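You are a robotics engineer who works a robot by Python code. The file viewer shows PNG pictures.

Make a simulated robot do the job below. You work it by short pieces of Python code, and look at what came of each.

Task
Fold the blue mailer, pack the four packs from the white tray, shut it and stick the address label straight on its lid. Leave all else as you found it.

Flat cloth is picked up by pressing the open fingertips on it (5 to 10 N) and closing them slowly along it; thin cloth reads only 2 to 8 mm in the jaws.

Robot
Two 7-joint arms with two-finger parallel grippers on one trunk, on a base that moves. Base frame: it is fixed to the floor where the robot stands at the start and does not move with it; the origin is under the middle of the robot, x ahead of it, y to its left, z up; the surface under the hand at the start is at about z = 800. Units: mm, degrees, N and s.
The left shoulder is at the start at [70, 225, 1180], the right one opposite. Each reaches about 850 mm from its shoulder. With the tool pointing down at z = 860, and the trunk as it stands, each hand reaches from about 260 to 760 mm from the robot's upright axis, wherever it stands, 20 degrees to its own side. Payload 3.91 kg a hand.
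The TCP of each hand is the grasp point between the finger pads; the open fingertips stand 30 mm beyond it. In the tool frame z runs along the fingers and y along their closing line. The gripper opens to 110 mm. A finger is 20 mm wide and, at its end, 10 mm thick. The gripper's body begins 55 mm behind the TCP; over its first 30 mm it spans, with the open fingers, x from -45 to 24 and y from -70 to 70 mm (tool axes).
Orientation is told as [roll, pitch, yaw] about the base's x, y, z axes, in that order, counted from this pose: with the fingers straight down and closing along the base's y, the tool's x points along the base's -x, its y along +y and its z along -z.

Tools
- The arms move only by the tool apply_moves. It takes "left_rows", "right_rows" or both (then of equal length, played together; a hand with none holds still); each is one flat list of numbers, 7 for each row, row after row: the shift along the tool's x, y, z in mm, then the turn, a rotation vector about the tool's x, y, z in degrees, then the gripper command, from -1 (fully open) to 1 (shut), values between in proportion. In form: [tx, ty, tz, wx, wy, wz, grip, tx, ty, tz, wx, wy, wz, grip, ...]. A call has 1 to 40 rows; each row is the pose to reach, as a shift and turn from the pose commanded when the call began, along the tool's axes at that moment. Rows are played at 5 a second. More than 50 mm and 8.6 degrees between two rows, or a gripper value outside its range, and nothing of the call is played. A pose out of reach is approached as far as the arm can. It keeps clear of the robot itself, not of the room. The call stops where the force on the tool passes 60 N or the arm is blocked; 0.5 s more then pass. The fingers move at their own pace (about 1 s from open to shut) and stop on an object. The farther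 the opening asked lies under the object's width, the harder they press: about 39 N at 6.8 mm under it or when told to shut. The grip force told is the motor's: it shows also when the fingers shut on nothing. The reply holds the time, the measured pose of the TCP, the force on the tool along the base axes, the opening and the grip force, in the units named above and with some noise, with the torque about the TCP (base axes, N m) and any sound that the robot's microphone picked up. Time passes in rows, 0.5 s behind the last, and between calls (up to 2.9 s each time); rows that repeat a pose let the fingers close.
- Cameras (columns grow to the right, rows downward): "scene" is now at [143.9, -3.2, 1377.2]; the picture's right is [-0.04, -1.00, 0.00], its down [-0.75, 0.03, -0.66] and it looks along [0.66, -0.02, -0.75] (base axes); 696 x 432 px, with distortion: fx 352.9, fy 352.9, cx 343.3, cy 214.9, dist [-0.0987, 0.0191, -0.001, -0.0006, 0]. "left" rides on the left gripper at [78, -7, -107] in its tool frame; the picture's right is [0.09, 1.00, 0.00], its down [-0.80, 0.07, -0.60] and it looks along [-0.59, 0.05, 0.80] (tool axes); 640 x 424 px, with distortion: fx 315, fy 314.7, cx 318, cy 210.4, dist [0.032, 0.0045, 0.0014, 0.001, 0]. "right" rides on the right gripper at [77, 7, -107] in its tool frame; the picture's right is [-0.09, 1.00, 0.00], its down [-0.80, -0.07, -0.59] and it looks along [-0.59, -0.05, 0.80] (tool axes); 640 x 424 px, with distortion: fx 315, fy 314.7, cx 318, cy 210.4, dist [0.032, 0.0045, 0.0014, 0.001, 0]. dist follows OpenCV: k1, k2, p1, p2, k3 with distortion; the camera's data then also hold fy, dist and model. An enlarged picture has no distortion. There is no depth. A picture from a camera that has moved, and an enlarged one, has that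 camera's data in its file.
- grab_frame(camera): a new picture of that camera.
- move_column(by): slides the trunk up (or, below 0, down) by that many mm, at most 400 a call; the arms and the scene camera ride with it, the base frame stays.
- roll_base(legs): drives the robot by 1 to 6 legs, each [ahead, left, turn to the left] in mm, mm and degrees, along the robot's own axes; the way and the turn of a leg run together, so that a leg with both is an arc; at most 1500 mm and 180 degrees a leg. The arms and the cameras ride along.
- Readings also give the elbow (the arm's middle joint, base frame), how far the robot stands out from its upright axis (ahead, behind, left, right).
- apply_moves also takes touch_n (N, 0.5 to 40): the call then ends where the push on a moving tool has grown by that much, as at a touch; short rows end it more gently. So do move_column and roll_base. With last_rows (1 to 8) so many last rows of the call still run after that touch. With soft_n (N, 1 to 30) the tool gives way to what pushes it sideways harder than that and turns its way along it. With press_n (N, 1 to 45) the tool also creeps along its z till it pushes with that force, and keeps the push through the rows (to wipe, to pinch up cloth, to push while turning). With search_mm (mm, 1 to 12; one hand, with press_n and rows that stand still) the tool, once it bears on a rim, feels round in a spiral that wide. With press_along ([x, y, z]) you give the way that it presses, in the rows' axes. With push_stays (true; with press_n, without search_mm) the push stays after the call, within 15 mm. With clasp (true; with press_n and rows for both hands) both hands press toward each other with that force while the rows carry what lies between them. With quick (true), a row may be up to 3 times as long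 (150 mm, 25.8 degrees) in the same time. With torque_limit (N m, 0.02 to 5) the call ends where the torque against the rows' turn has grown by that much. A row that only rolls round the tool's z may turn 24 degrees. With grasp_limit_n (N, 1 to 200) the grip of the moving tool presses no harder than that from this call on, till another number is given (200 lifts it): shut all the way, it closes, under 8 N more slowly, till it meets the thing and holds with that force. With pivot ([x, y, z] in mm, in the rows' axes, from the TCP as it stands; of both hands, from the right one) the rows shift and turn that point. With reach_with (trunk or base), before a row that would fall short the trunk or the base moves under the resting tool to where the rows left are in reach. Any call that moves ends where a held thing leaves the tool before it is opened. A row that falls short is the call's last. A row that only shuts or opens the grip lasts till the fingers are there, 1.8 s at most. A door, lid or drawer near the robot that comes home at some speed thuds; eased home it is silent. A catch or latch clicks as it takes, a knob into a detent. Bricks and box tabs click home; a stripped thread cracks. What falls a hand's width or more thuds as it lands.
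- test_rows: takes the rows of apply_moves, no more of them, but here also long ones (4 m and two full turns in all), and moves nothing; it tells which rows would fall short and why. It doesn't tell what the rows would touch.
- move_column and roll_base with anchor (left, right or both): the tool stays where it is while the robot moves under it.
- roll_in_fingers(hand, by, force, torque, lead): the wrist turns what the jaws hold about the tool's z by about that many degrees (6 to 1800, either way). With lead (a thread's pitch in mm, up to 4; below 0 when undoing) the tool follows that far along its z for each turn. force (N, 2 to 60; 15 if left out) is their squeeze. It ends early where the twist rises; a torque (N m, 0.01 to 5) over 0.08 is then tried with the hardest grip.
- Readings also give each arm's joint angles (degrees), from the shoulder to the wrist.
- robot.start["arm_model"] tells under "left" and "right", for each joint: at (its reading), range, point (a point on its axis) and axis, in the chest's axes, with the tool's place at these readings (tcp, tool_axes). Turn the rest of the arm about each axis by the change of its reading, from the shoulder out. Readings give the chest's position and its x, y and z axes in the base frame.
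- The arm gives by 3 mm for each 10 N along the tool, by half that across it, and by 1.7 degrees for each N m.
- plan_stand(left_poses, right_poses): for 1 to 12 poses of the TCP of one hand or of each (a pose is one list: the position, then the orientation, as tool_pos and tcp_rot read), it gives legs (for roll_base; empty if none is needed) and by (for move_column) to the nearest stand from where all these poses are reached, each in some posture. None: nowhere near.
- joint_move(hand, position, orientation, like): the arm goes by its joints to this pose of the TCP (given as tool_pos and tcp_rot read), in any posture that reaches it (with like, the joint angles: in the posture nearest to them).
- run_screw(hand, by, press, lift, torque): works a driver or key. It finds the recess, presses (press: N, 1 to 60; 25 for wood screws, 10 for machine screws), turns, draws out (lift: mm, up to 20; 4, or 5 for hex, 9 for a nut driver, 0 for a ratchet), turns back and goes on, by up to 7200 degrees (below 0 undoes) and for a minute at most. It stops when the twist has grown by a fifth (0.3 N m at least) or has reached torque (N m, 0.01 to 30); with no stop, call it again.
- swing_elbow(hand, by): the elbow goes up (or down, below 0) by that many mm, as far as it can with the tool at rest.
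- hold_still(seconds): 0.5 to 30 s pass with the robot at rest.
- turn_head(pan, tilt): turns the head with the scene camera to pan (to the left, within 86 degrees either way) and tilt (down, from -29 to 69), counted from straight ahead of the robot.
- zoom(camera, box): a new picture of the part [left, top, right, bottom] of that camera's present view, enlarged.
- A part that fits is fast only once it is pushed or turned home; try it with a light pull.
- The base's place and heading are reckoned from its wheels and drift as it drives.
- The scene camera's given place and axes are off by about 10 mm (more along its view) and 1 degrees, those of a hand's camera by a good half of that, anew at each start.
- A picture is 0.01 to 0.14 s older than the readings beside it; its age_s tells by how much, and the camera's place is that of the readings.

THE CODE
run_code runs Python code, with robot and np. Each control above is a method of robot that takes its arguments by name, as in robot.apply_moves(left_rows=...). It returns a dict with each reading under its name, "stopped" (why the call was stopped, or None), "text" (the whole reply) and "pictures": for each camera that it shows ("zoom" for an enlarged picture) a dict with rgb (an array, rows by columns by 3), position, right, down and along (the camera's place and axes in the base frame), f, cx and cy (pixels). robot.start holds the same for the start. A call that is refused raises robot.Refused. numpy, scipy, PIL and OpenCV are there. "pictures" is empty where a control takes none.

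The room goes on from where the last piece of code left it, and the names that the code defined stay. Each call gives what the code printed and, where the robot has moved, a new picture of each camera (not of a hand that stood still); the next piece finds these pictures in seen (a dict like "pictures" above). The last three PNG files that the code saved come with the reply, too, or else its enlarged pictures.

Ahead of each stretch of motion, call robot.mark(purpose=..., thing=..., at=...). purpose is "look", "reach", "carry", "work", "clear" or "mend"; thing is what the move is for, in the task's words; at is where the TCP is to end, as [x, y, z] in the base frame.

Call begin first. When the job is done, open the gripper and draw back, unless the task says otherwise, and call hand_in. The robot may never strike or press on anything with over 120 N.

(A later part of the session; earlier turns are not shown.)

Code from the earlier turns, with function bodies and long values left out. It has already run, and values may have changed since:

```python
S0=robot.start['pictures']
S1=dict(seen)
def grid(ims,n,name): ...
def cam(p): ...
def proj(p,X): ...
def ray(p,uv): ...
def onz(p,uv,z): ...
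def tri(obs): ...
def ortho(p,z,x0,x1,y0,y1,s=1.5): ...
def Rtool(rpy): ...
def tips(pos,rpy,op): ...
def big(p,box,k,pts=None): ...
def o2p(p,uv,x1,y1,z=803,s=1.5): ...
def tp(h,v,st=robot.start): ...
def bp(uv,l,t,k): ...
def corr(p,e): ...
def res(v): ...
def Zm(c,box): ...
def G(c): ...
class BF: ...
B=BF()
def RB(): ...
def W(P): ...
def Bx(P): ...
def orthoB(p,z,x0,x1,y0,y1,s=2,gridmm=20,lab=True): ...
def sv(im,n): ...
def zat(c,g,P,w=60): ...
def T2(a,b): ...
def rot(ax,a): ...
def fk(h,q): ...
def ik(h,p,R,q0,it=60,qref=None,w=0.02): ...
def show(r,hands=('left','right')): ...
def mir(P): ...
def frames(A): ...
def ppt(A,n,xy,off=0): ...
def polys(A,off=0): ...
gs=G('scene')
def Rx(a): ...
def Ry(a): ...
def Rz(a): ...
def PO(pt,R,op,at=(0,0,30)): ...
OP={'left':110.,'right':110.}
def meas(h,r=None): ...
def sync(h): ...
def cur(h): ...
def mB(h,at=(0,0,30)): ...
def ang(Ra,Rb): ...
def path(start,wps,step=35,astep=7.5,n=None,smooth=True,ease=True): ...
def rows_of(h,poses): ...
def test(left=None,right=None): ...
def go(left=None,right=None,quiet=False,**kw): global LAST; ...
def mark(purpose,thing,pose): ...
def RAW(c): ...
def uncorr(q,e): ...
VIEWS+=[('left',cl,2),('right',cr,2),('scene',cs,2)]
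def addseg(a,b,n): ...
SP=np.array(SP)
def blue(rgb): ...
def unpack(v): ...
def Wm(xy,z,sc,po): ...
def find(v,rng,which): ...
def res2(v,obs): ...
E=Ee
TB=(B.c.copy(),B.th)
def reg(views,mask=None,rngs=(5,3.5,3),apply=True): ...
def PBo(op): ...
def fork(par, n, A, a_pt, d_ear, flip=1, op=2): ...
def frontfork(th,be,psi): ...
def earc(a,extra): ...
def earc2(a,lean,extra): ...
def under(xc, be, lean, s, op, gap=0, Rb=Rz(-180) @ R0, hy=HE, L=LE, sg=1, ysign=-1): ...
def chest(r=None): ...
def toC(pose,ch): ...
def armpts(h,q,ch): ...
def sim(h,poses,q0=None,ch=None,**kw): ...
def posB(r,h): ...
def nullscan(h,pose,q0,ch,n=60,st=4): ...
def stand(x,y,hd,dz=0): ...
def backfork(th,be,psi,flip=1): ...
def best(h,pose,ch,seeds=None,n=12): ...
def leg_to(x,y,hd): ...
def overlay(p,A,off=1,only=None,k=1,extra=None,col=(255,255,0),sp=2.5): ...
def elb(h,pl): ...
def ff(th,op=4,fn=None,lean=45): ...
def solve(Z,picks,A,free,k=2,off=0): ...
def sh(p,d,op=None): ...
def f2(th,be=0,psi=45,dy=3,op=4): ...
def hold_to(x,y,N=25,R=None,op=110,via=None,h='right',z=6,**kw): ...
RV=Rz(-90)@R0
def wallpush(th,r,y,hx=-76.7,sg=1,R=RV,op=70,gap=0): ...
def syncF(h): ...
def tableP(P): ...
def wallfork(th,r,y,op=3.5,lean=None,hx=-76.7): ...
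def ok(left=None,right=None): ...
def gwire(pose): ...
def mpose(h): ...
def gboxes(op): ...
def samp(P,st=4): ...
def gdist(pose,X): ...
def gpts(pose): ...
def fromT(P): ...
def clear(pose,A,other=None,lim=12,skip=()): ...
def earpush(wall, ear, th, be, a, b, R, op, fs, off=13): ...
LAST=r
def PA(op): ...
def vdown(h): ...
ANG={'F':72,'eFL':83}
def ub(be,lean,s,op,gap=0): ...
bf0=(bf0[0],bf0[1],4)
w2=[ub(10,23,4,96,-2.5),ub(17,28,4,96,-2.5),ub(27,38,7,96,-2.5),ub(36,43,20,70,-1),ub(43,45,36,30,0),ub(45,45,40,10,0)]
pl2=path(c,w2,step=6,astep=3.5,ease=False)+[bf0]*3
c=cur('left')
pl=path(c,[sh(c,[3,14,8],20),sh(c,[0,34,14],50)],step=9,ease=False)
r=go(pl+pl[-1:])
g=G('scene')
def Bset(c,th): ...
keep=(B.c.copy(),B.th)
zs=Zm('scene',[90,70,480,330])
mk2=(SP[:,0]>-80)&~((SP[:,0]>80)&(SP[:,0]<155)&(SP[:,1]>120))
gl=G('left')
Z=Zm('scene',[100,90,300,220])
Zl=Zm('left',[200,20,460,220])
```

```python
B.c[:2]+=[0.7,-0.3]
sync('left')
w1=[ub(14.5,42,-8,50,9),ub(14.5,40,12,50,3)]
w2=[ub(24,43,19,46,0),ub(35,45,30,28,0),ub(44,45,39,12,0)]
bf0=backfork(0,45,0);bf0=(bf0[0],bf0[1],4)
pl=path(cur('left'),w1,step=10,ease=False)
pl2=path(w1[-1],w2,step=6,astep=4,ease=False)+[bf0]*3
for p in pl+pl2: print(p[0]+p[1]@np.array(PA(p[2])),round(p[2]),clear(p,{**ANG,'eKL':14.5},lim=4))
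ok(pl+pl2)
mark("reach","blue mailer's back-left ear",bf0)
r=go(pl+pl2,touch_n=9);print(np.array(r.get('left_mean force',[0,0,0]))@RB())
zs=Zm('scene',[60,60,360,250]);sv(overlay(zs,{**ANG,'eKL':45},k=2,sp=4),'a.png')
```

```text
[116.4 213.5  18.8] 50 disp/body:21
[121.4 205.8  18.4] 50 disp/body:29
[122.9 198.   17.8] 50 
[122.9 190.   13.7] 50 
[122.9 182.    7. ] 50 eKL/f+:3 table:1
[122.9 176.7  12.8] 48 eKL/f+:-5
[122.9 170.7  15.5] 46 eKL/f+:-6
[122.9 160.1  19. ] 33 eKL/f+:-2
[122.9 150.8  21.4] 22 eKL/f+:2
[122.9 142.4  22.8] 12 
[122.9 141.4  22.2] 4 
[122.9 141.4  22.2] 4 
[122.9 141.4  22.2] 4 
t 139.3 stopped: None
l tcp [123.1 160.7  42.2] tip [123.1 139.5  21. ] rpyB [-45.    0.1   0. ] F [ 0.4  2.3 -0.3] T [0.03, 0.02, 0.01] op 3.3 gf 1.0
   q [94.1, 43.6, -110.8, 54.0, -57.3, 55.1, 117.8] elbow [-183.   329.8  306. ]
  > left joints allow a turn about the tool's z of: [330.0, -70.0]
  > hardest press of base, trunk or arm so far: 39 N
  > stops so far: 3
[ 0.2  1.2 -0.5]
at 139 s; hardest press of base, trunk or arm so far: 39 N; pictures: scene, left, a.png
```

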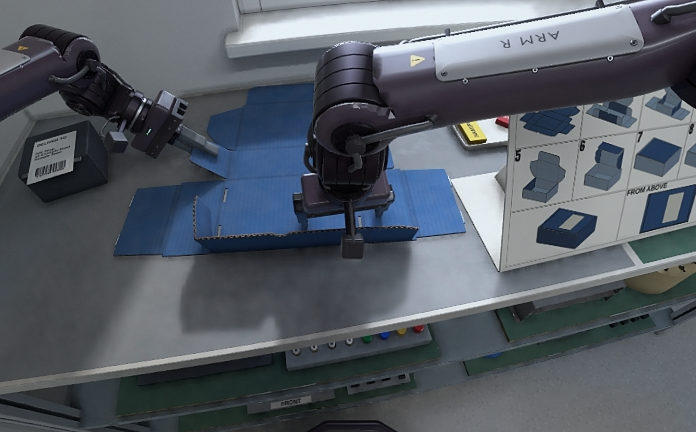

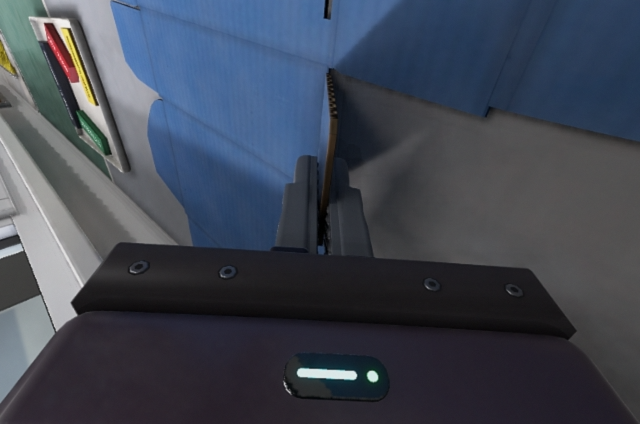

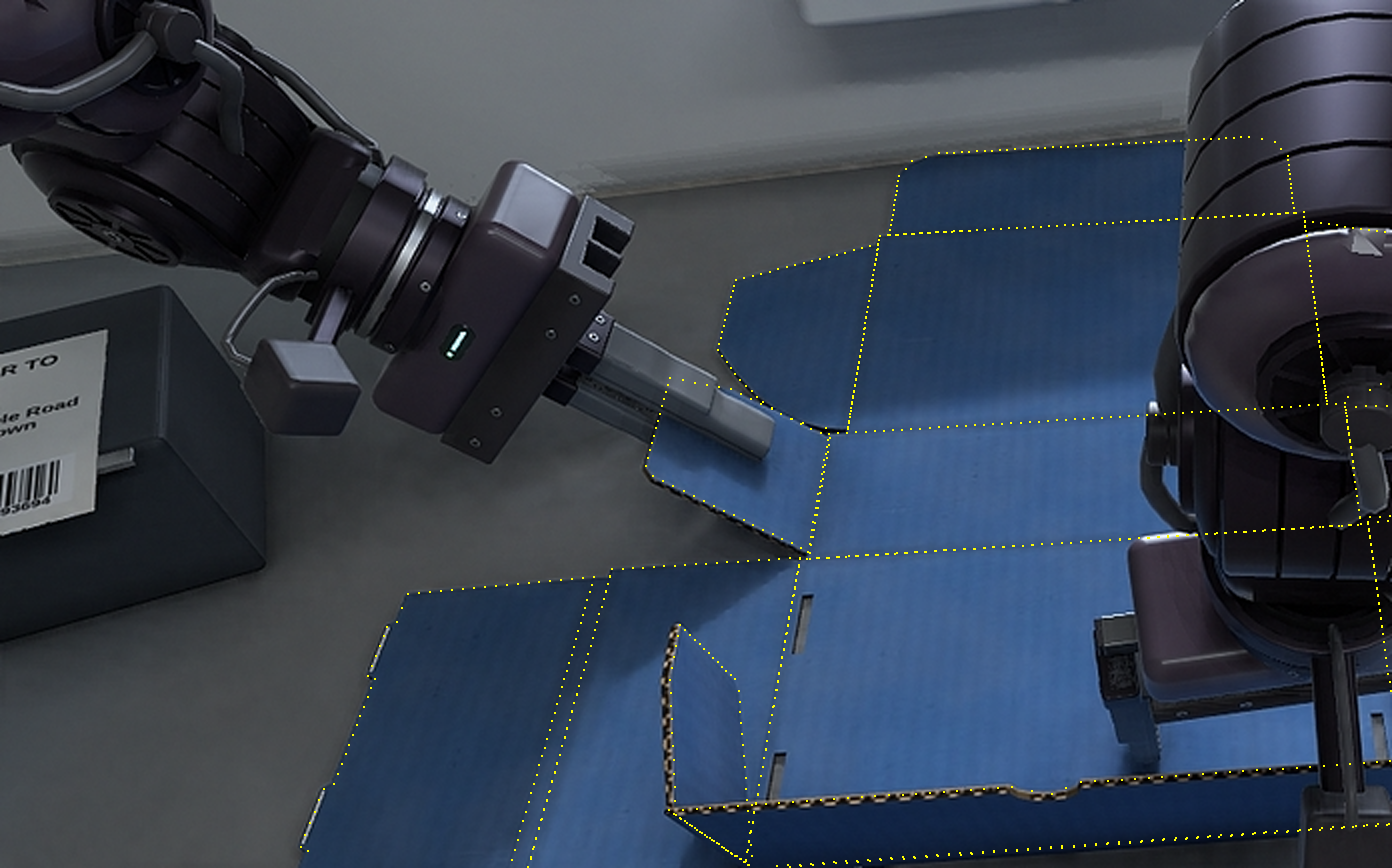

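```python
sA=corr(uncorr(gs,Ee_old) if 'Ee_old' in dir() else VIEWS[-1][1],E['scene'])
sB=corr(S0['scene'],E['scene']);sC=G('scene');sD=corr(S1['scene'],E['scene'])
grid([big(sA,[310,20,400,100],6),big(sB,[400,45,490,125],6),big(sC,[210,0,300,80],6),big(sD,[120,150,210,230],6)],2,'a.png')
sv(Zm('left',[0,130,220,400])['rgb'],'b.png')
```

```text
at 139 s; hardest press of base, trunk or arm so far: 39 N; pictures: a.png, b.png
```

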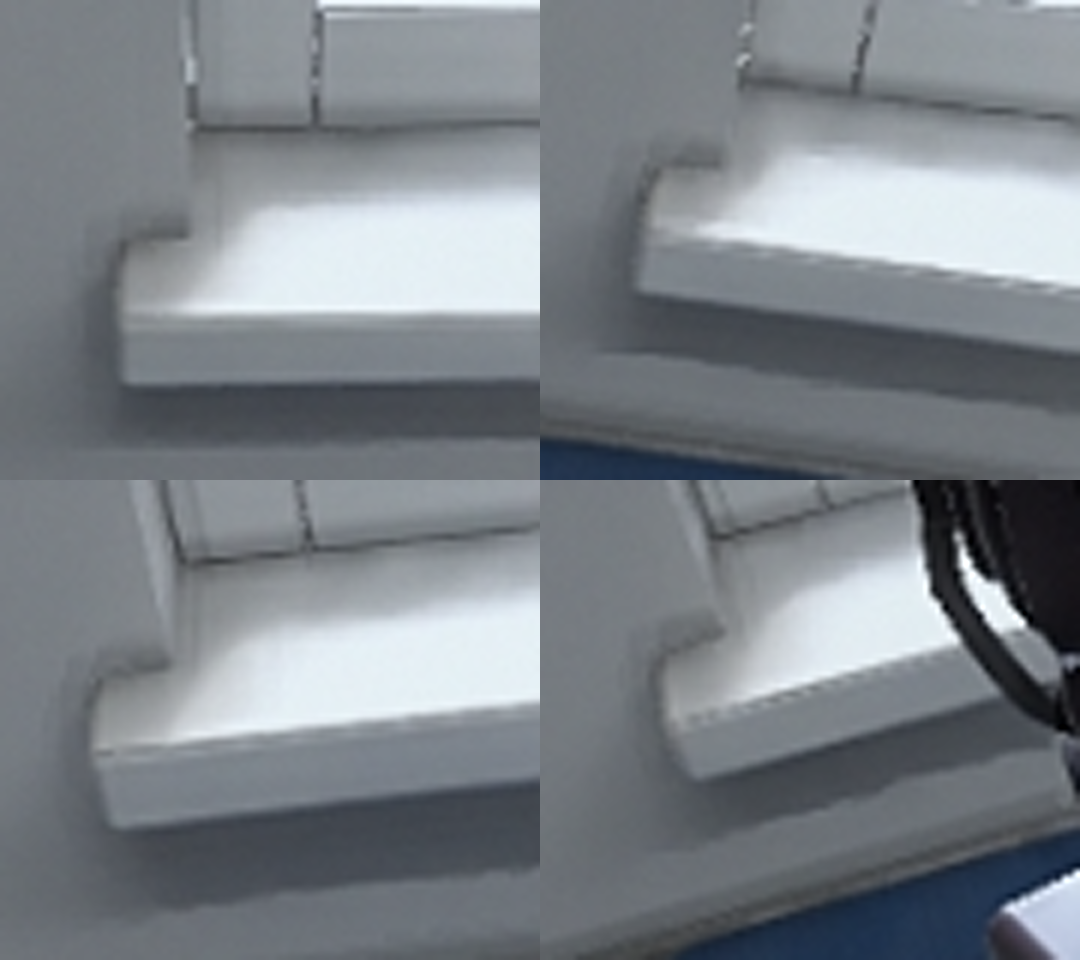

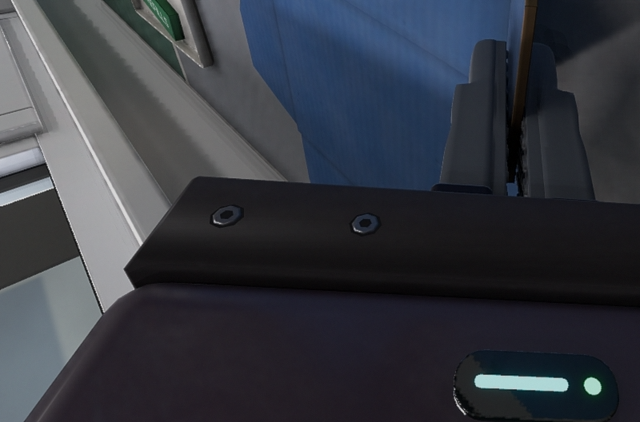

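```python
def toT(Xw): return (np.array(Xw)-TB[0])@Rz(TB[1])
for nm,pp in(('front bottom',[(123,386),(637-540,291),(112,829-480),(695-540,780-480)]),('front top',[(123,318),(641-540,236),(95,752-480),(672-540,724-480)]),('wall top',[(122,238),(655-540,166),(96,682-480),(665-540,654-480)])):
    X,e=tri([(sA,bp(pp[0],310,20,6)),(sB,bp(pp[1],400,45,6)),(sC,bp(pp[2],210,0,6)),(sD,bp(pp[3],120,150,6))]);print(nm,toT(X),np.round(e,1))
gl=G('left')
ex=[fromT([[x,-100,z],[x,-600,z]]) for x,z in((330,115),(330,145))]
sv(overlay(gl,{},only=[],k=2,extra=ex,sp=6),'a.png')
```

```text
front bottom [341.2  59.1  98. ] [1.1 1.1 0.4 1.1]
front top [348.7  59.6 120.7] [1.7 3.3 1.6 0.8]
wall top [409.8  61.2 119.1] [1.4 1.9 1.6 2.1]
at 139 s; hardest press of base, trunk or arm so far: 39 N; pictures: a.png
```

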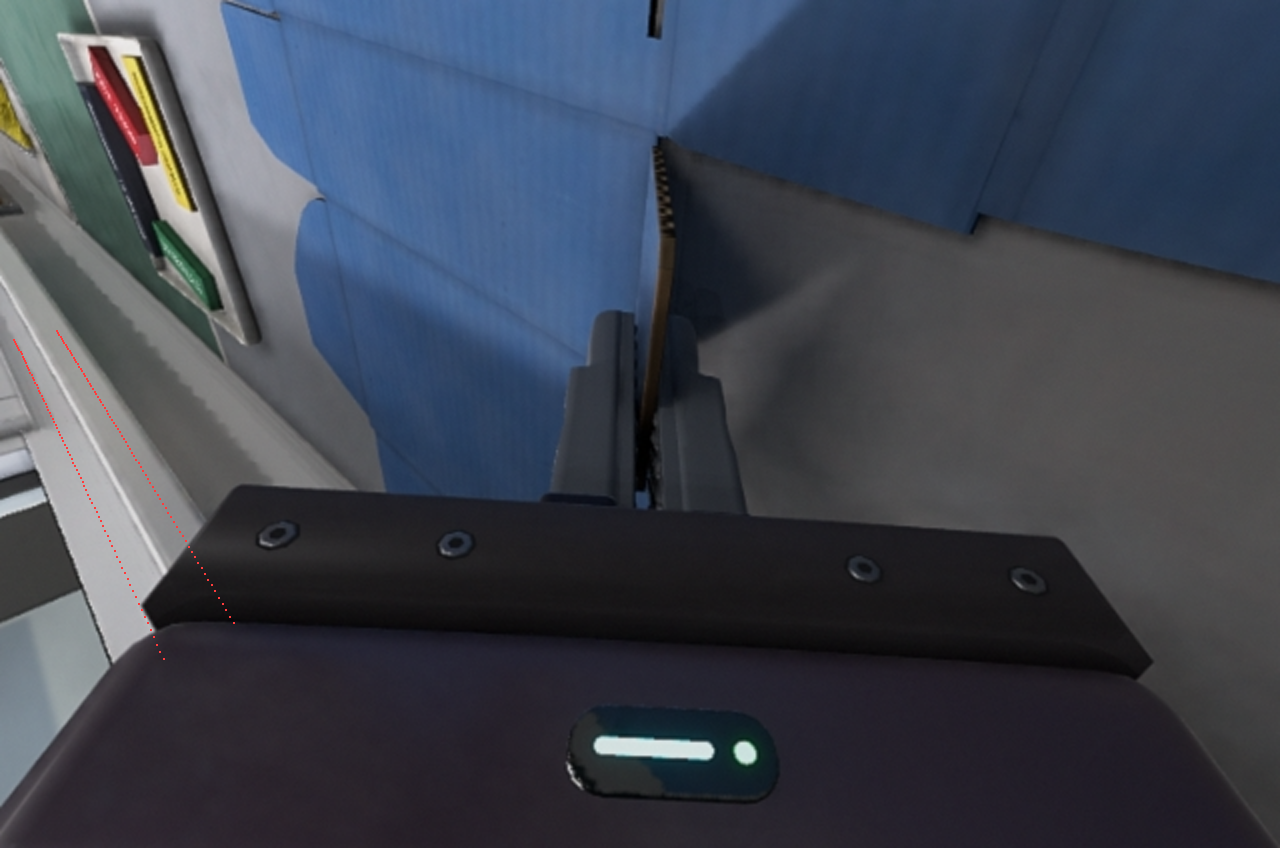

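```python
syncF('right');cR=cur('right');cL=cur('left')
old=(B.c.copy(),B.th);tgt=Bx(TB[0]+Rz(TB[1])@np.array([-60,-2,0]));tgt[2]=0;dth=TB[1]-B.th+0.5
print(tgt,dth)
def xf(p,f,d=tgt,a=dth): Q=Rz(a*f);return (Q@p[0]+d*f,Q@p[1],p[2])
fs=0.65*np.linspace(0,1,10)[1:]+0.35*(0.5-0.5*np.cos(np.pi*np.linspace(0,1,10)[1:]))
pl=[xf(cL,f) for f in fs];pr=[xf(cR,f) for f in fs]
elb('left',pl);elb('right',pr);ok(pl,pr)
mark("carry","blue mailer (clear of the sill)",pr[-1])
r=go(pl,pr)
r=go(right=[cur('right')]*4,press_n=28,push_stays=True,press_along=vdown('right'))
Bset(W(tgt*0.9),B.th+dth*0.85)
zs=Zm('scene',[60,70,480,350]);reg([zs],mask=mk2,rngs=(10,7,4,3));reg([G('left')],mask=mk2,apply=False)
sv(overlay(zs,{**ANG,'eKL':45},k=2,sp=4),'a.png');show(LAST);print(toT(B.c),B.th-TB[1])
```

```text
[-62.6  21.8   0. ] 6.1085430317477645
left err 0.1 0.0 elbow min [-273.1  335.9  296. ] max [-189.8  412.1  305.1] 
  qmin [  91.7   45.  -110.1   55.4  -57.5   41.4  118.1] qmax [  94.    66.8 -101.9   82.   -55.6   54.2  125.8]
right err 0.1 0.0 elbow min [-182.5 -354.1  366.9] max [-181.  -351.6  373.3] 
  qmin [ 104.8   10.4 -110.7  100.9  -68.3  -10.3  169.2] qmax [ 106.1   10.9 -107.8  109.1  -66.1   -7.3  171.8]
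t 141.6 stopped: None
l tcp [ 43.6 193.9  43.5] tip [ 45.8 172.6  22.5] rpyB [-45.6   0.2   6. ] F [-0.  -1.3  1.8] T [-0.13, -0.01, -0.05] op 4.3 gf 2.9
   q [92.5, 68.0, -102.9, 84.0, -54.2, 41.3, 126.9] elbow [-274.6  414.6  299.7]
r tcp [-83.1 -65.3  32.3] tip [-72.5 -63.2   4.3] rpyB [ -0.  -21.1  11.1] F [ 9.5 -1.4 24.5] T [-0.08, -0.31, 0.07] op 109.8 gf 0.1
   q [106.8, 11.0, -108.0, 111.1, -68.0, -10.9, 173.3] elbow [-181.4 -355.3  375.9]
  > left joints allow a turn about the tool's z of: [310.0, -50.0]
  > right joints allow a turn about the tool's z of: [0.0, -260.0]
  > hardest press of base, trunk or arm so far: 39 N
  > stops so far: 3
t 142.6 stopped: None
r tcp [-83.1 -65.2  32.3] tip [-72.6 -63.1   4.3] rpyB [  0.  -20.9  11.3] F [ 7.  -2.2 28.1] T [0.01, -0.27, 0.13] op 109.8 gf 0.1
   q [106.7, 11.0, -107.9, 111.0, -68.0, -10.8, 173.2] elbow [-181.4 -355.3  375.9]
  > right joints allow a turn about the tool's z of: [0.0, -260.0]
  > hardest press of base, trunk or arm so far: 39 N
  > stops so far: 3
reg 68 [544.64, -146.71, -16.18] was [ 535.4 -143.3] -16.73 rms 0.51
reg 18 [544.61, -146.67, -16.32] was [ 544.6 -146.7] -16.18 rms 0.22
t 142.6 stopped: None
l tcp [105.  164.3  42.1] tip [105.1 142.9  21.1] rpyB [-45.6   0.1   0.4] F [ 0.2 -0.   2.8] T [-0.23, -0.08, 0.02] op 4.4 gf 4.5
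   q [92.4, 68.0, -102.9, 83.9, -54.1, 41.4, 126.8] elbow [-187.   414.2  296.1]
r tcp [-45.  -81.   32.3] tip [-34.4 -80.    4.3] rpyB [  0.  -20.9   5.6] F [ 6.8 -2.9 28.1] T [-0.01, -0.27, 0.13] op 109.8 gf 0.1
   q [106.7, 11.0, -107.9, 111.0, -68.0, -10.8, 173.2] elbow [-171.9 -359.8  375.9]
  > right joints allow a turn about the tool's z of: [0.0, -260.0]
  > hardest press of base, trunk or arm so far: 39 N
  > stops so far: 3
[-44.1  -5.4  -0.4] 0.1322319716159619
at 143 s; hardest press of base, trunk or arm so far: 39 N; pictures: scene, right, left, a.png
```

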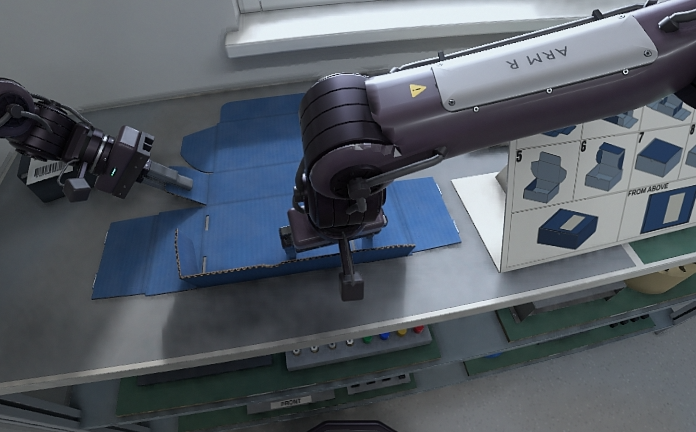

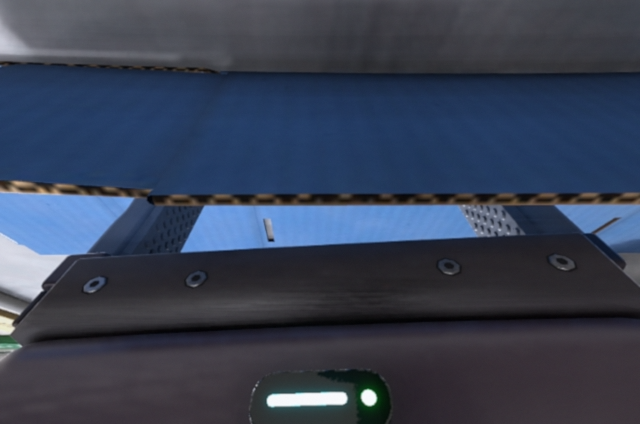

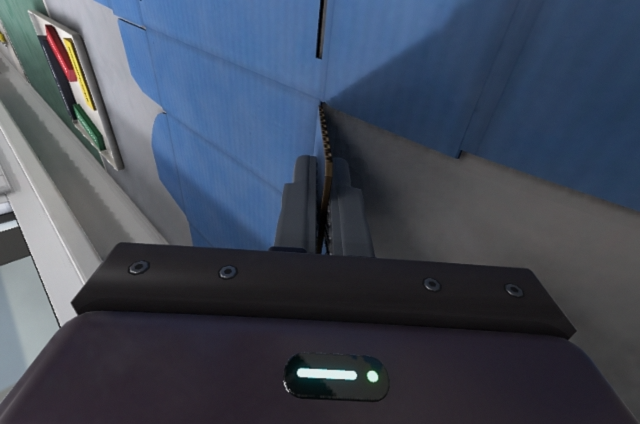

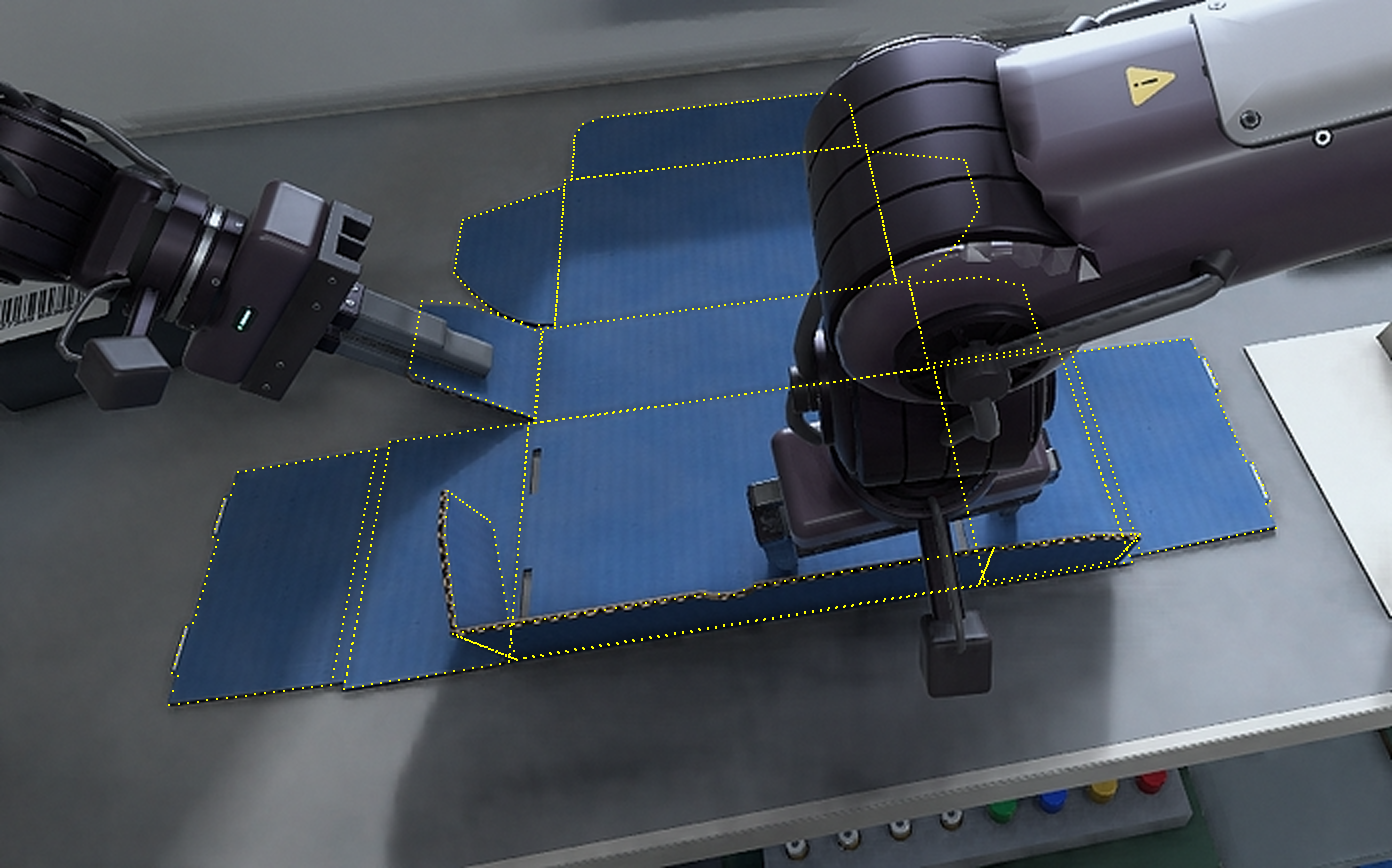

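```python
sync('left');OP['left']=4
def fb(th,op=4): return ff(th,op,backfork)
pl=path(cur('left'),[fb(0)],step=7,ease=False)+[fb(t) for t in(2,6,12,19,26,33,40,47,53,59,65,71,76,81,86,90,90,90)]
def b2(th,be,psi=45,op=3.6,dy=0): p=backfork(th,be,psi);return (p[0]+np.array([0,dy,0]),p[1],op)
pov=[b2(t,b) for t,b in((95,-2),(101,-4),(107,-6),(113,-7),(119,-8),(125,-8),(131,-8),(137,-8))]
for p,t in zip(pl[3::3],(0,12,33,53,71,86)): print(t,clear(p,{**ANG,'K':t},skip=['eKL'],other=mpose('right')))
for p,t in zip(pov,(88,94,100,106,112,118,124,130)): print(t,clear(p,{**ANG,'K':t},skip=['eKL'],other=mpose('right')),'|',clear(mpose('right'),{**ANG,'K':t},skip=['base','oR','F','eFR']))
elb('left',pl+pov);ok(pl+pov)
mark("work","blue mailer's back wall",pl[-1])
r=go(pl,touch_n=20);print(np.array(r.get('left_mean force',[0,0,0]))@RB());show(r,['right'])
Z=Zm('scene',[60,0,480,330]);sv(overlay(Z,{**ANG,'K':82,'eKL':8},k=2,sp=4),'a.png')
```

```text
0 
12 
33 
53 
71 
86 dL/bump:10
88 dL/bump:9 | table:1
94 dL/bump:8 | table:1
100 dL/bump:8 | table:1
106 dL/bump:8 | table:1
112 dL/bump:8 | table:1
118 dL/bump:8 | table:1
124 dL/bump:8 | lid/wrist:1 tuck/wrist:-17 dR/wrist:10 table:1
130 dL/bump:8 | lid/wrist:-11 tuck/wrist:-42 dR/wrist:-2 table:1
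left err 0.2 0.0 elbow min [-333.   402.4  280.6] max [-170.4  473.4  314.6] 
  qmin [  92.4   63.2 -120.9   77.8  -55.1   16.4    4.8] qmax [ 106.    97.6 -103.3  117.8  -23.6   43.1  126.3]
t 144.0 stopped: stopped in row 4 (left hand): the held thing left the tool; the commanded pose is now the measured one
l tcp [118.6 162.2  42.4] tip [118.5 141.   21.2] rpyB [-45.    0.3   0.1] F [ 2.  -0.5  0.7] T [-0.07, -0.0, 0.01] op 3.5 gf 1.4
   q [92.6, 64.9, -103.0, 79.8, -55.6, 42.4, 125.6] elbow [-173.3  404.9  296.9]
  > left joints allow a turn about the tool's z of: [310.0, -50.0]
  > hardest press of base, trunk or arm so far: 39 N
  > stops so far: 3
  > stopped in row 4 (left hand): the held thing left the tool; the commanded pose is now the measured one
[0. 0. 0.]
t 144.0 stopped: stopped in row 4 (left hand): the held thing left the tool; the commanded pose is now the measured one
r tcp [-45.1 -81.   32.3] tip [-34.4 -79.9   4.3] rpyB [  0.  -20.9   5.6] F [ 6.1 -4.4 30. ] T [-0.14, -0.23, 0.07] op 109.8 gf 0.0
   q [106.7, 11.0, -107.9, 111.0, -68.1, -10.7, 173.3] elbow [-171.9 -359.8  375.9]
  > left joints allow a turn about the tool's z of: [310.0, -50.0]
  > hardest press of base, trunk or arm so far: 39 N
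  > stops so far: 3
  > stopped in row 4 (left hand): the held thing left the tool; the commanded pose is now the measured one
at 144 s; hardest press of base, trunk or arm so far: 39 N; pictures: scene, left, a.png
```

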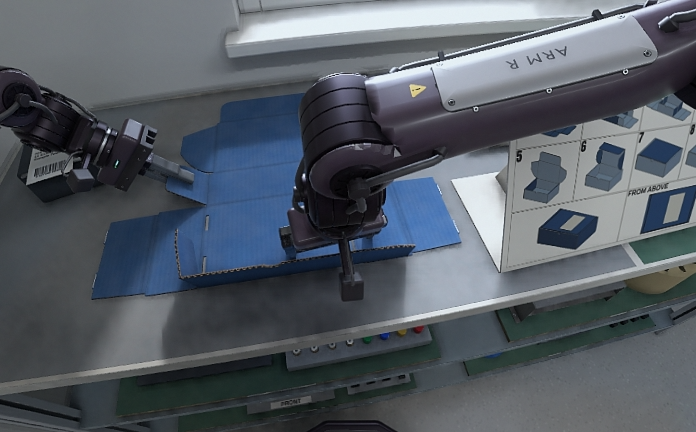

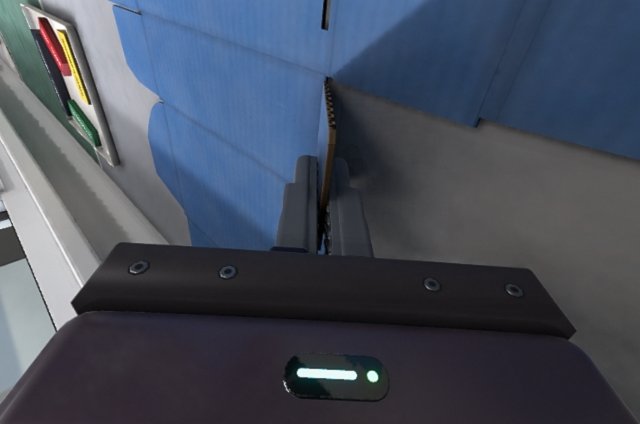

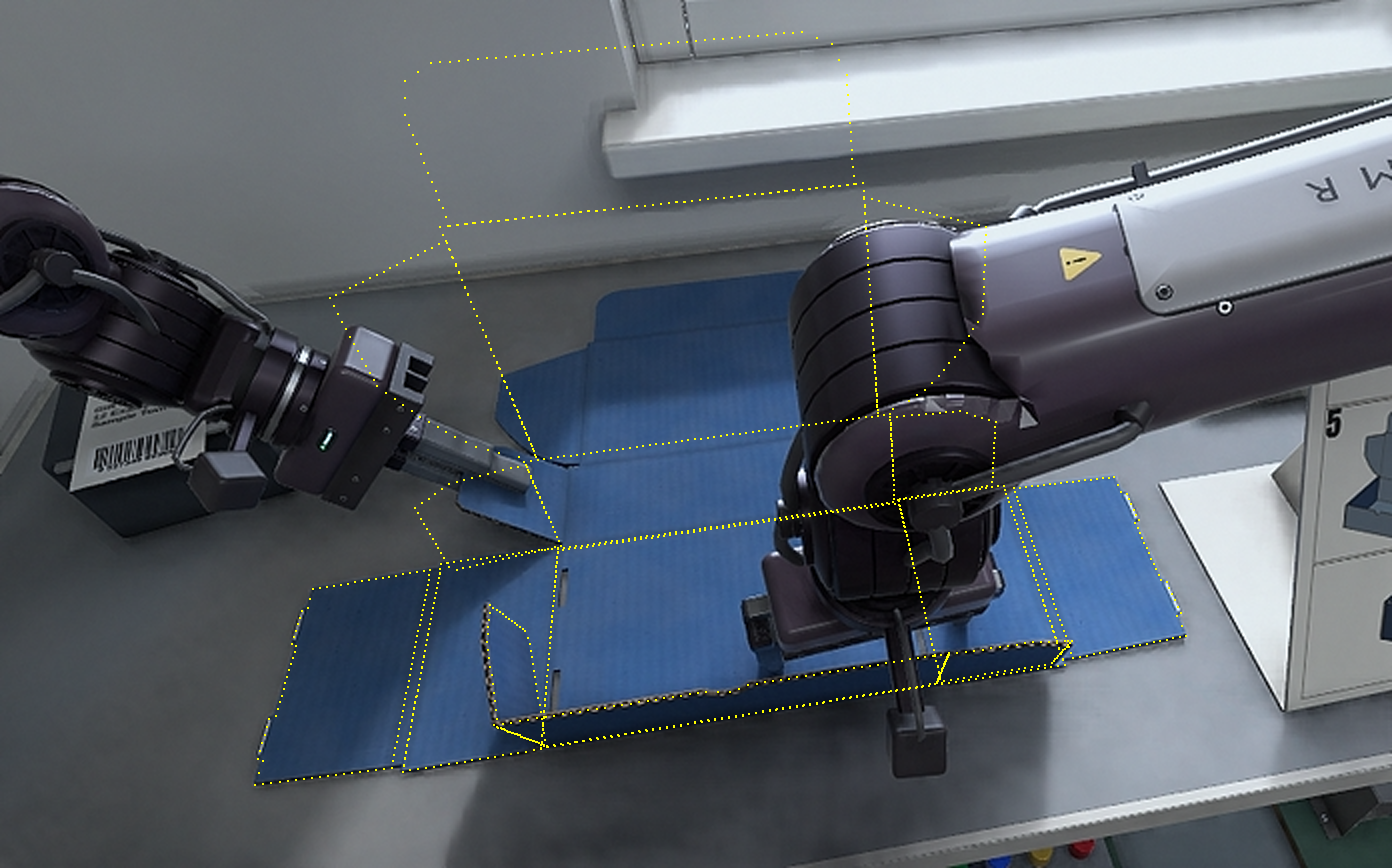

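```python
pl=[fb(t) for t in(0,2,6,12,19,26,33,40,47,53,59,65,71,76,81,86,90,90,90)]
r=go(pl,touch_n=20);print(np.array(r.get('left_mean force',[0,0,0]))@RB());show(r,['right'])
Z=Zm('scene',[60,0,480,330]);sv(overlay(Z,{**ANG,'K':82,'eKL':8},k=2,sp=4),'a.png')
```

```text
t 148.1 stopped: None
l tcp [ 75.9 177.6  57.8] tip [ 76.  156.3  36.6] rpyB [ -0.5 -45.1 -89. ] F [ 2.9  8.1 -4.5] T [-0.16, 0.18, 0.3] op 6.9 gf 16.0
   q [103.3, 74.1, -113.1, 92.0, -53.0, 41.4, 39.4] elbow [-215.2  431.4  312.2]
  > left joints allow a turn about the tool's z of: [220.0, -140.0]
  > hardest press of base, trunk or arm so far: 39 N
  > stops so far: 3
[ 2.2  7.1 -5.3]
t 148.1 stopped: None
r tcp [-46.4 -81.1  34. ] tip [-35.9 -80.    5.9] rpyB [  0.6 -20.6   4.4] F [ 3.3 -6.2 29.4] T [0.31, -0.13, -0.4] op 109.8 gf 0.0
   q [106.5, 11.7, -107.8, 111.3, -67.9, -10.7, 173.8] elbow [-174.1 -362.3  375.1]
  > left joints allow a turn about the tool's z of: [220.0, -140.0]
  > hardest press of base, trunk or arm so far: 39 N
  > stops so far: 3
at 148 s; hardest press of base, trunk or arm so far: 39 N; pictures: scene, left, a.png
```

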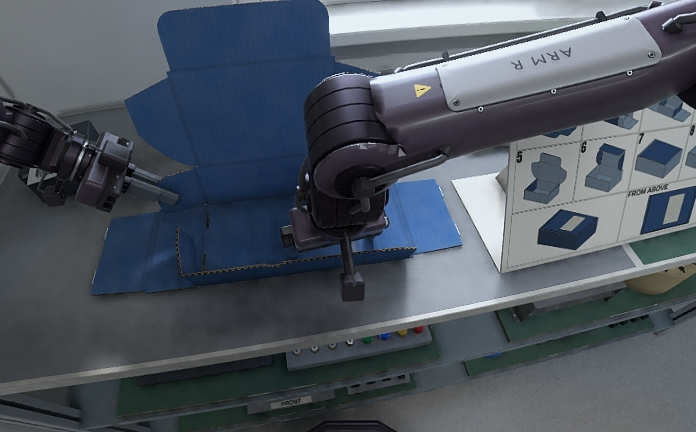

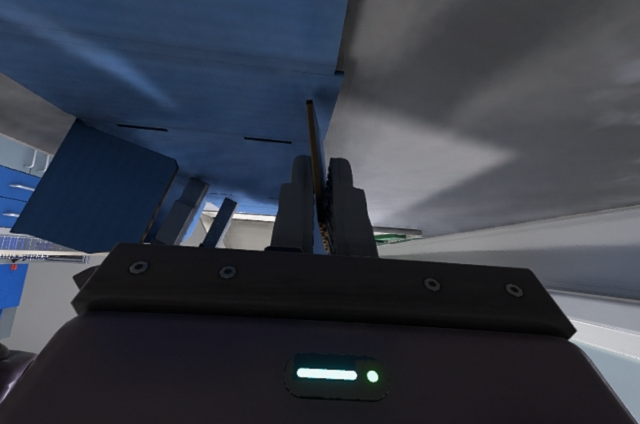

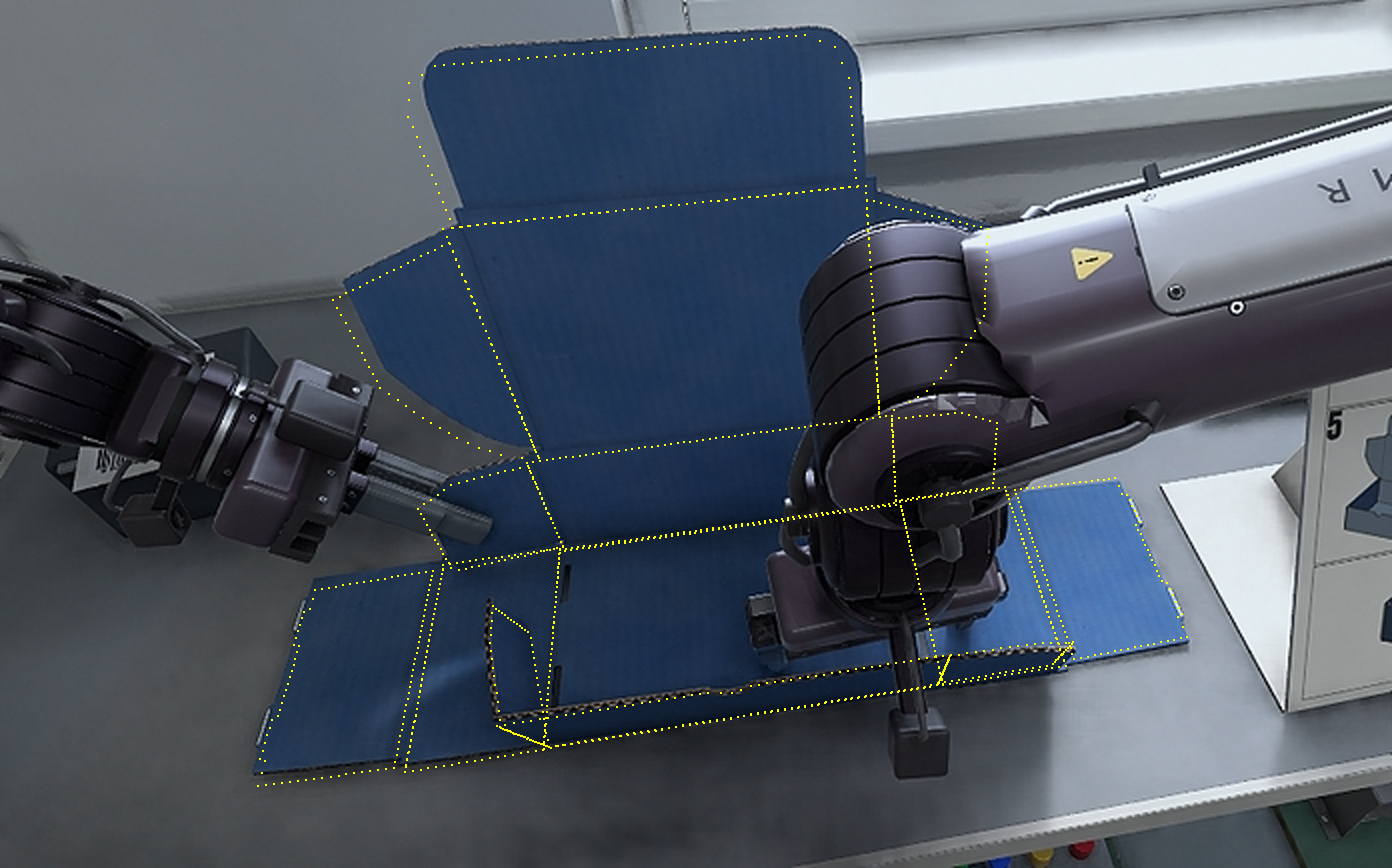

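```python
mk3=(np.abs(SP[:,0])<78)
zs=Zm('scene',[60,140,480,350]);reg([zs],mask=mk3,rngs=(8,5,3))
def b2(th,be,psi=45,op=3.8,dy=2,dz=-2): p=backfork(th,be,psi);return (p[0]+np.array([0,dy,dz]),p[1],op)
pov=[b2(t,b) for t,b in((93,-1),(98,-3),(103,-5),(108,-6),(114,-7),(120,-8),(126,-8),(131,-8),(136,-8),(136,-8),(136,-8))]
ok(pov)
mark("work","blue mailer's back wall",pov[-1])
r=go(pov,touch_n=16);print(np.array(r.get('left_mean force',[0,0,0]))@RB());show(r,['right'])
Z=Zm('scene',[20,0,480,350]);sv(overlay(Z,{**ANG,'K':126,'lid':-10},k=2,sp=4),'a.png')
```

```text
reg 47 [546.37, -147.73, -17.47] was [ 544.6 -146.7] -16.18 rms 0.66
t 151.4 stopped: stopped in row 11 (left hand): the held thing left the tool; the commanded pose is now the measured one
l tcp [ 39.9 175.   44.9] tip [ 52.8 154.   27.7] rpyB [  50.7  -25.4 -128.8] F [0.1 0.6 1.2] T [0.06, 0.27, 0.08] op 6.3 gf 11.5
   q [97.7, 96.1, -115.2, 116.4, -25.8, 18.6, 6.4] elbow [-333.8  460.5  287.5]
  > left joints allow a turn about the tool's z of: [180.0, -160.0]
  > hardest press of base, trunk or arm so far: 39 N
  > stops so far: 3
  > stopped in row 11 (left hand): the held thing left the tool; the commanded pose is now the measured one
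[ 0.1  3.1 -0.6]
t 151.4 stopped: stopped in row 11 (left hand): the held thing left the tool; the commanded pose is now the measured one
r tcp [-47.9 -82.7  32.3] tip [-37.3 -81.4   4.2] rpyB [  0.1 -20.7   6.5] F [ 4.6 -3.  27.6] T [-0.09, -0.17, -0.2] op 109.7 gf 0.0
   q [106.8, 11.0, -107.6, 110.9, -68.4, -10.3, 173.7] elbow [-164.5 -361.2  374.4]
  > left joints allow a turn about the tool's z of: [180.0, -160.0]
  > hardest press of base, trunk or arm so far: 39 N
  > stops so far: 3
  > stopped in row 11 (left hand): the held thing left the tool; the commanded pose is now the measured one
at 151 s; hardest press of base, trunk or arm so far: 39 N; pictures: scene, left, a.png
```

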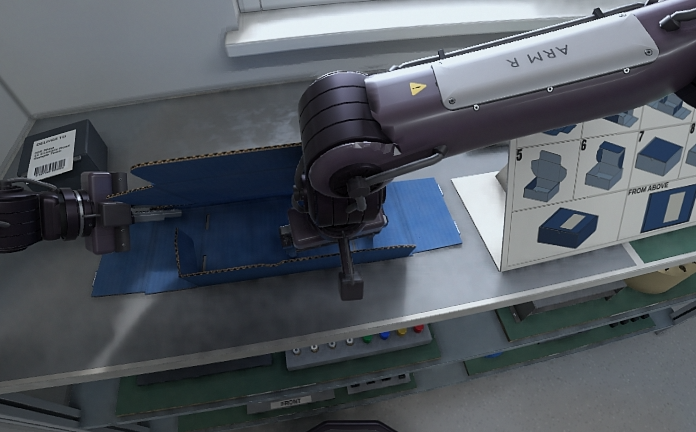

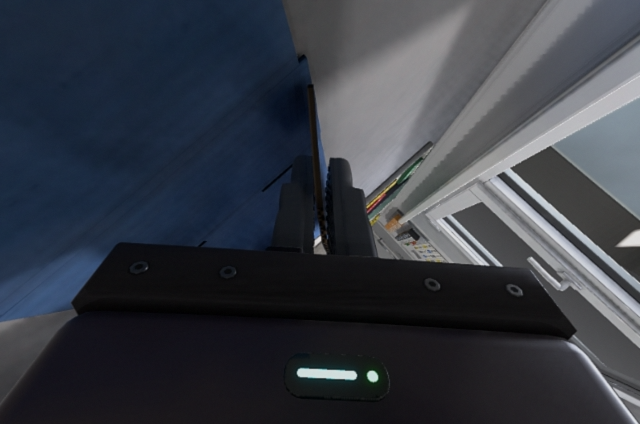

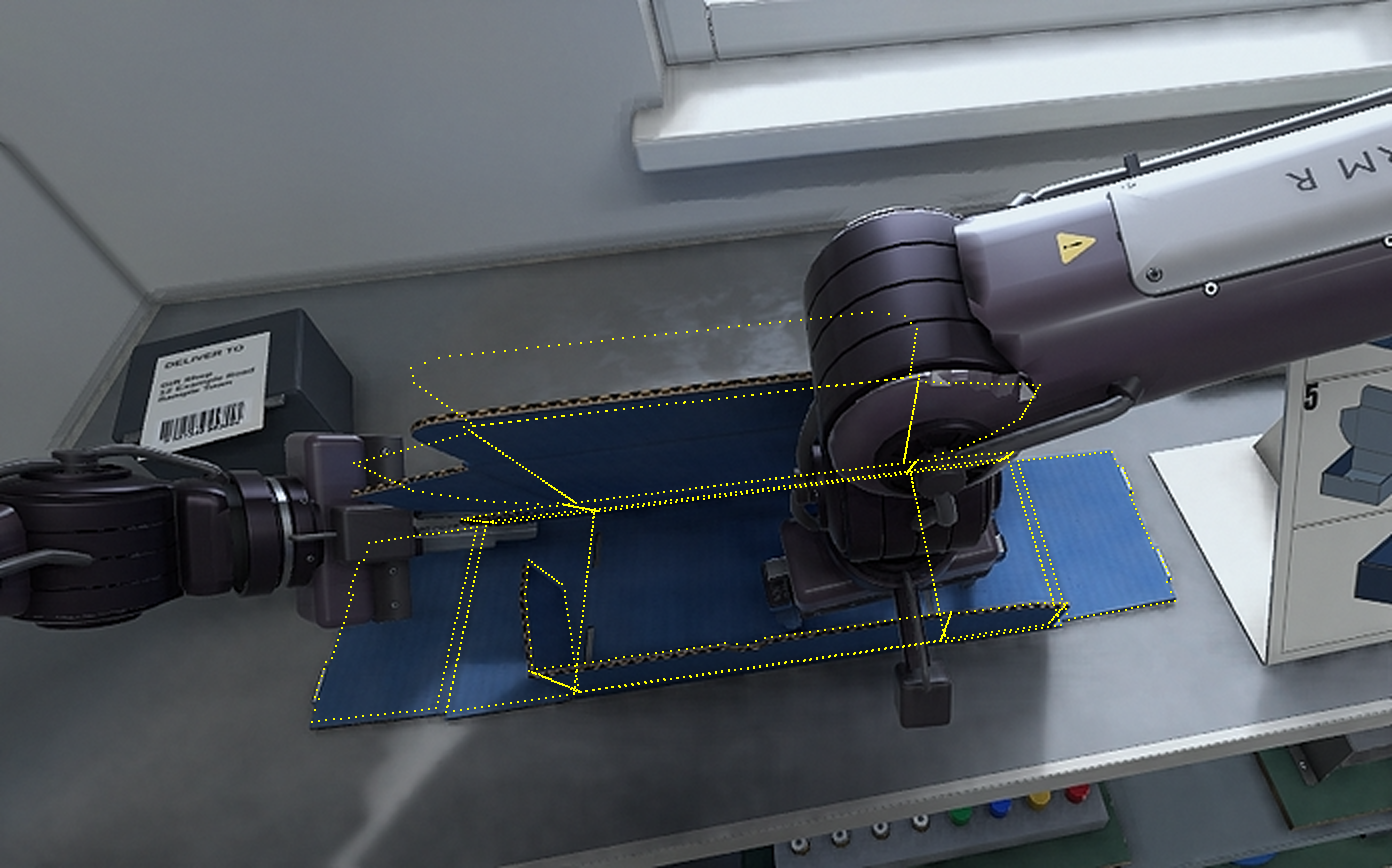

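```python
sync('left');OP['left']=4
back=[b2(t,b,op=o,dy=2,dz=0) for t,b,o in((128,-6,4.5),(112,-3,4.5),(96,0,8),(84,4,18))]
spec=[(82,12,38,46,7,45),(80,32,37,48,9,42),(76,57,34,50,11,30),(70,82,29,52,12,15),(66,105,26,52,12,4),(63,125,24,52,12,0),(62,140,24,52,12,0),(62,152,25,54,12,0)]
wp=[earpush('K','eKL',th,be,a,b,Rx(-l)@RV,30,1,o) for th,be,a,b,o,l in spec]
for p,s in zip(wp,spec):
    print(s[:2],p[0]+p[1]@np.array([0,20,30]),[clear(p,{**ANG,'K':s[0]+d,'eKL':s[1]},other=mpose('right'),lim=10,skip=['eKL'] if d else []) for d in(0,10)])
pl=path(cur('left'),back,step=12,astep=7,ease=False);pl2=path(back[-1],wp,step=9,astep=5,ease=False)
elb('left',pl+pl2);ok(pl+pl2);print(len(pl),len(pl2))
```

```text
(82, 12) [ 78.6 163.8  39.4] ['eKL/f+:-1', '']
(80, 32) [ 64.9 162.9  40.9] ['eKL/f+:-0', '']
(76, 57) [ 49.3 153.9  43.1] ['eKL/f+:-0', 'dL/body:3']
(70, 82) [ 39.1 136.5  45.7] ['eFL/f-:9 eKL/f+:1', 'eFL/f-:9']
(66, 105) [ 37.9 115.5  46.8] ['eFL/f-:7 eKL/f+:0', 'eFL/f-:7']
(63, 125) [42.9 97.4 45.2] ['eKL/f+:1', '']
(62, 140) [49.7 85.3 42.5] ['eKL/f+:1', '']
(62, 152) [56.1 75.3 40.3] ['eKL/f+:2', '']
left err 0.2 0.0 elbow min [-321.   312.9  285.7] max [-122.3  463.7  372.2] 
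  qmin [  98.7   41.1 -114.1   86.4  -82.    13.9   12.9] qmax [ 112.9   92.7 -110.5  113.1  -29.8   44.6   66.2]
8 18
at 151 s; hardest press of base, trunk or arm so far: 39 N; pictures: scene
```

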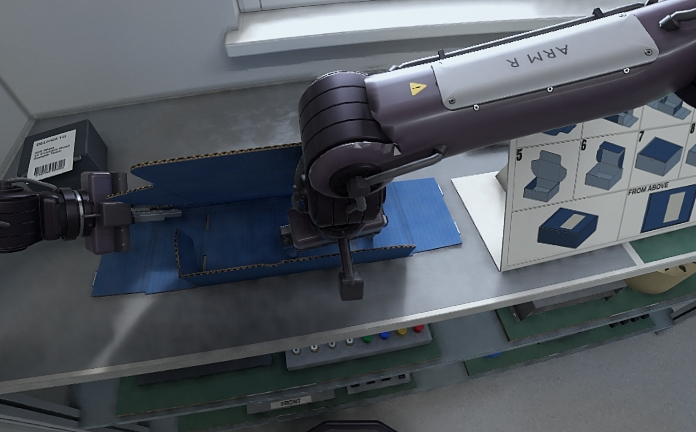

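```python
import inspect
ok(pl+pl2)
mark("work","back-left ear of the blue mailer",pl2[-1])
r=go(pl+pl2)
print(r['text'][-400:])
```

```text
t 152.5 stopped: stopped in row 4 (left hand): the held thing left the tool; the commanded pose is now the measured one
l tcp [ 47.9 176.7  53. ] tip [ 57.3 155.7  33.8] rpyB [  39.3  -34.4 -121.3] F [-1.9  0.3  1.2] T [0.09, 0.22, -0.02] op 4.5 gf 4.9
   q [98.3, 90.5, -110.8, 110.8, -35.8, 24.4, 18.2] elbow [-307.6  459.6  290.1]
  > left joints allow a turn about the tool's z of: [190.0, -150.0]
  > hardest press of base, trunk or arm so far: 39 N
  > stops so far: 3
  > stopped in row 4 (left hand): the held thing left the tool; the commanded pose is now the measured one
, y, heading: [80.2, -47.0, -26.4]
stands out: [514.0, 265.0, 589.0, 328.0]
chest position: [80.9, -47.3, 1094.4]
chest axes: [[0.8947, -0.4468, -0.0012], [0.4468, 0.8947, -0.0015], [0.0017, 0.0008, 1.0]]
head pan, tilt: [0.0, 52.1]
hardest press of base, trunk or arm so far: 39 N
stops so far: 3
stopped in row 4 (left hand): the held thing left the tool; the commanded pose is now the measured one
at 153 s; hardest press of base, trunk or arm so far: 39 N; pictures: scene, left
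```

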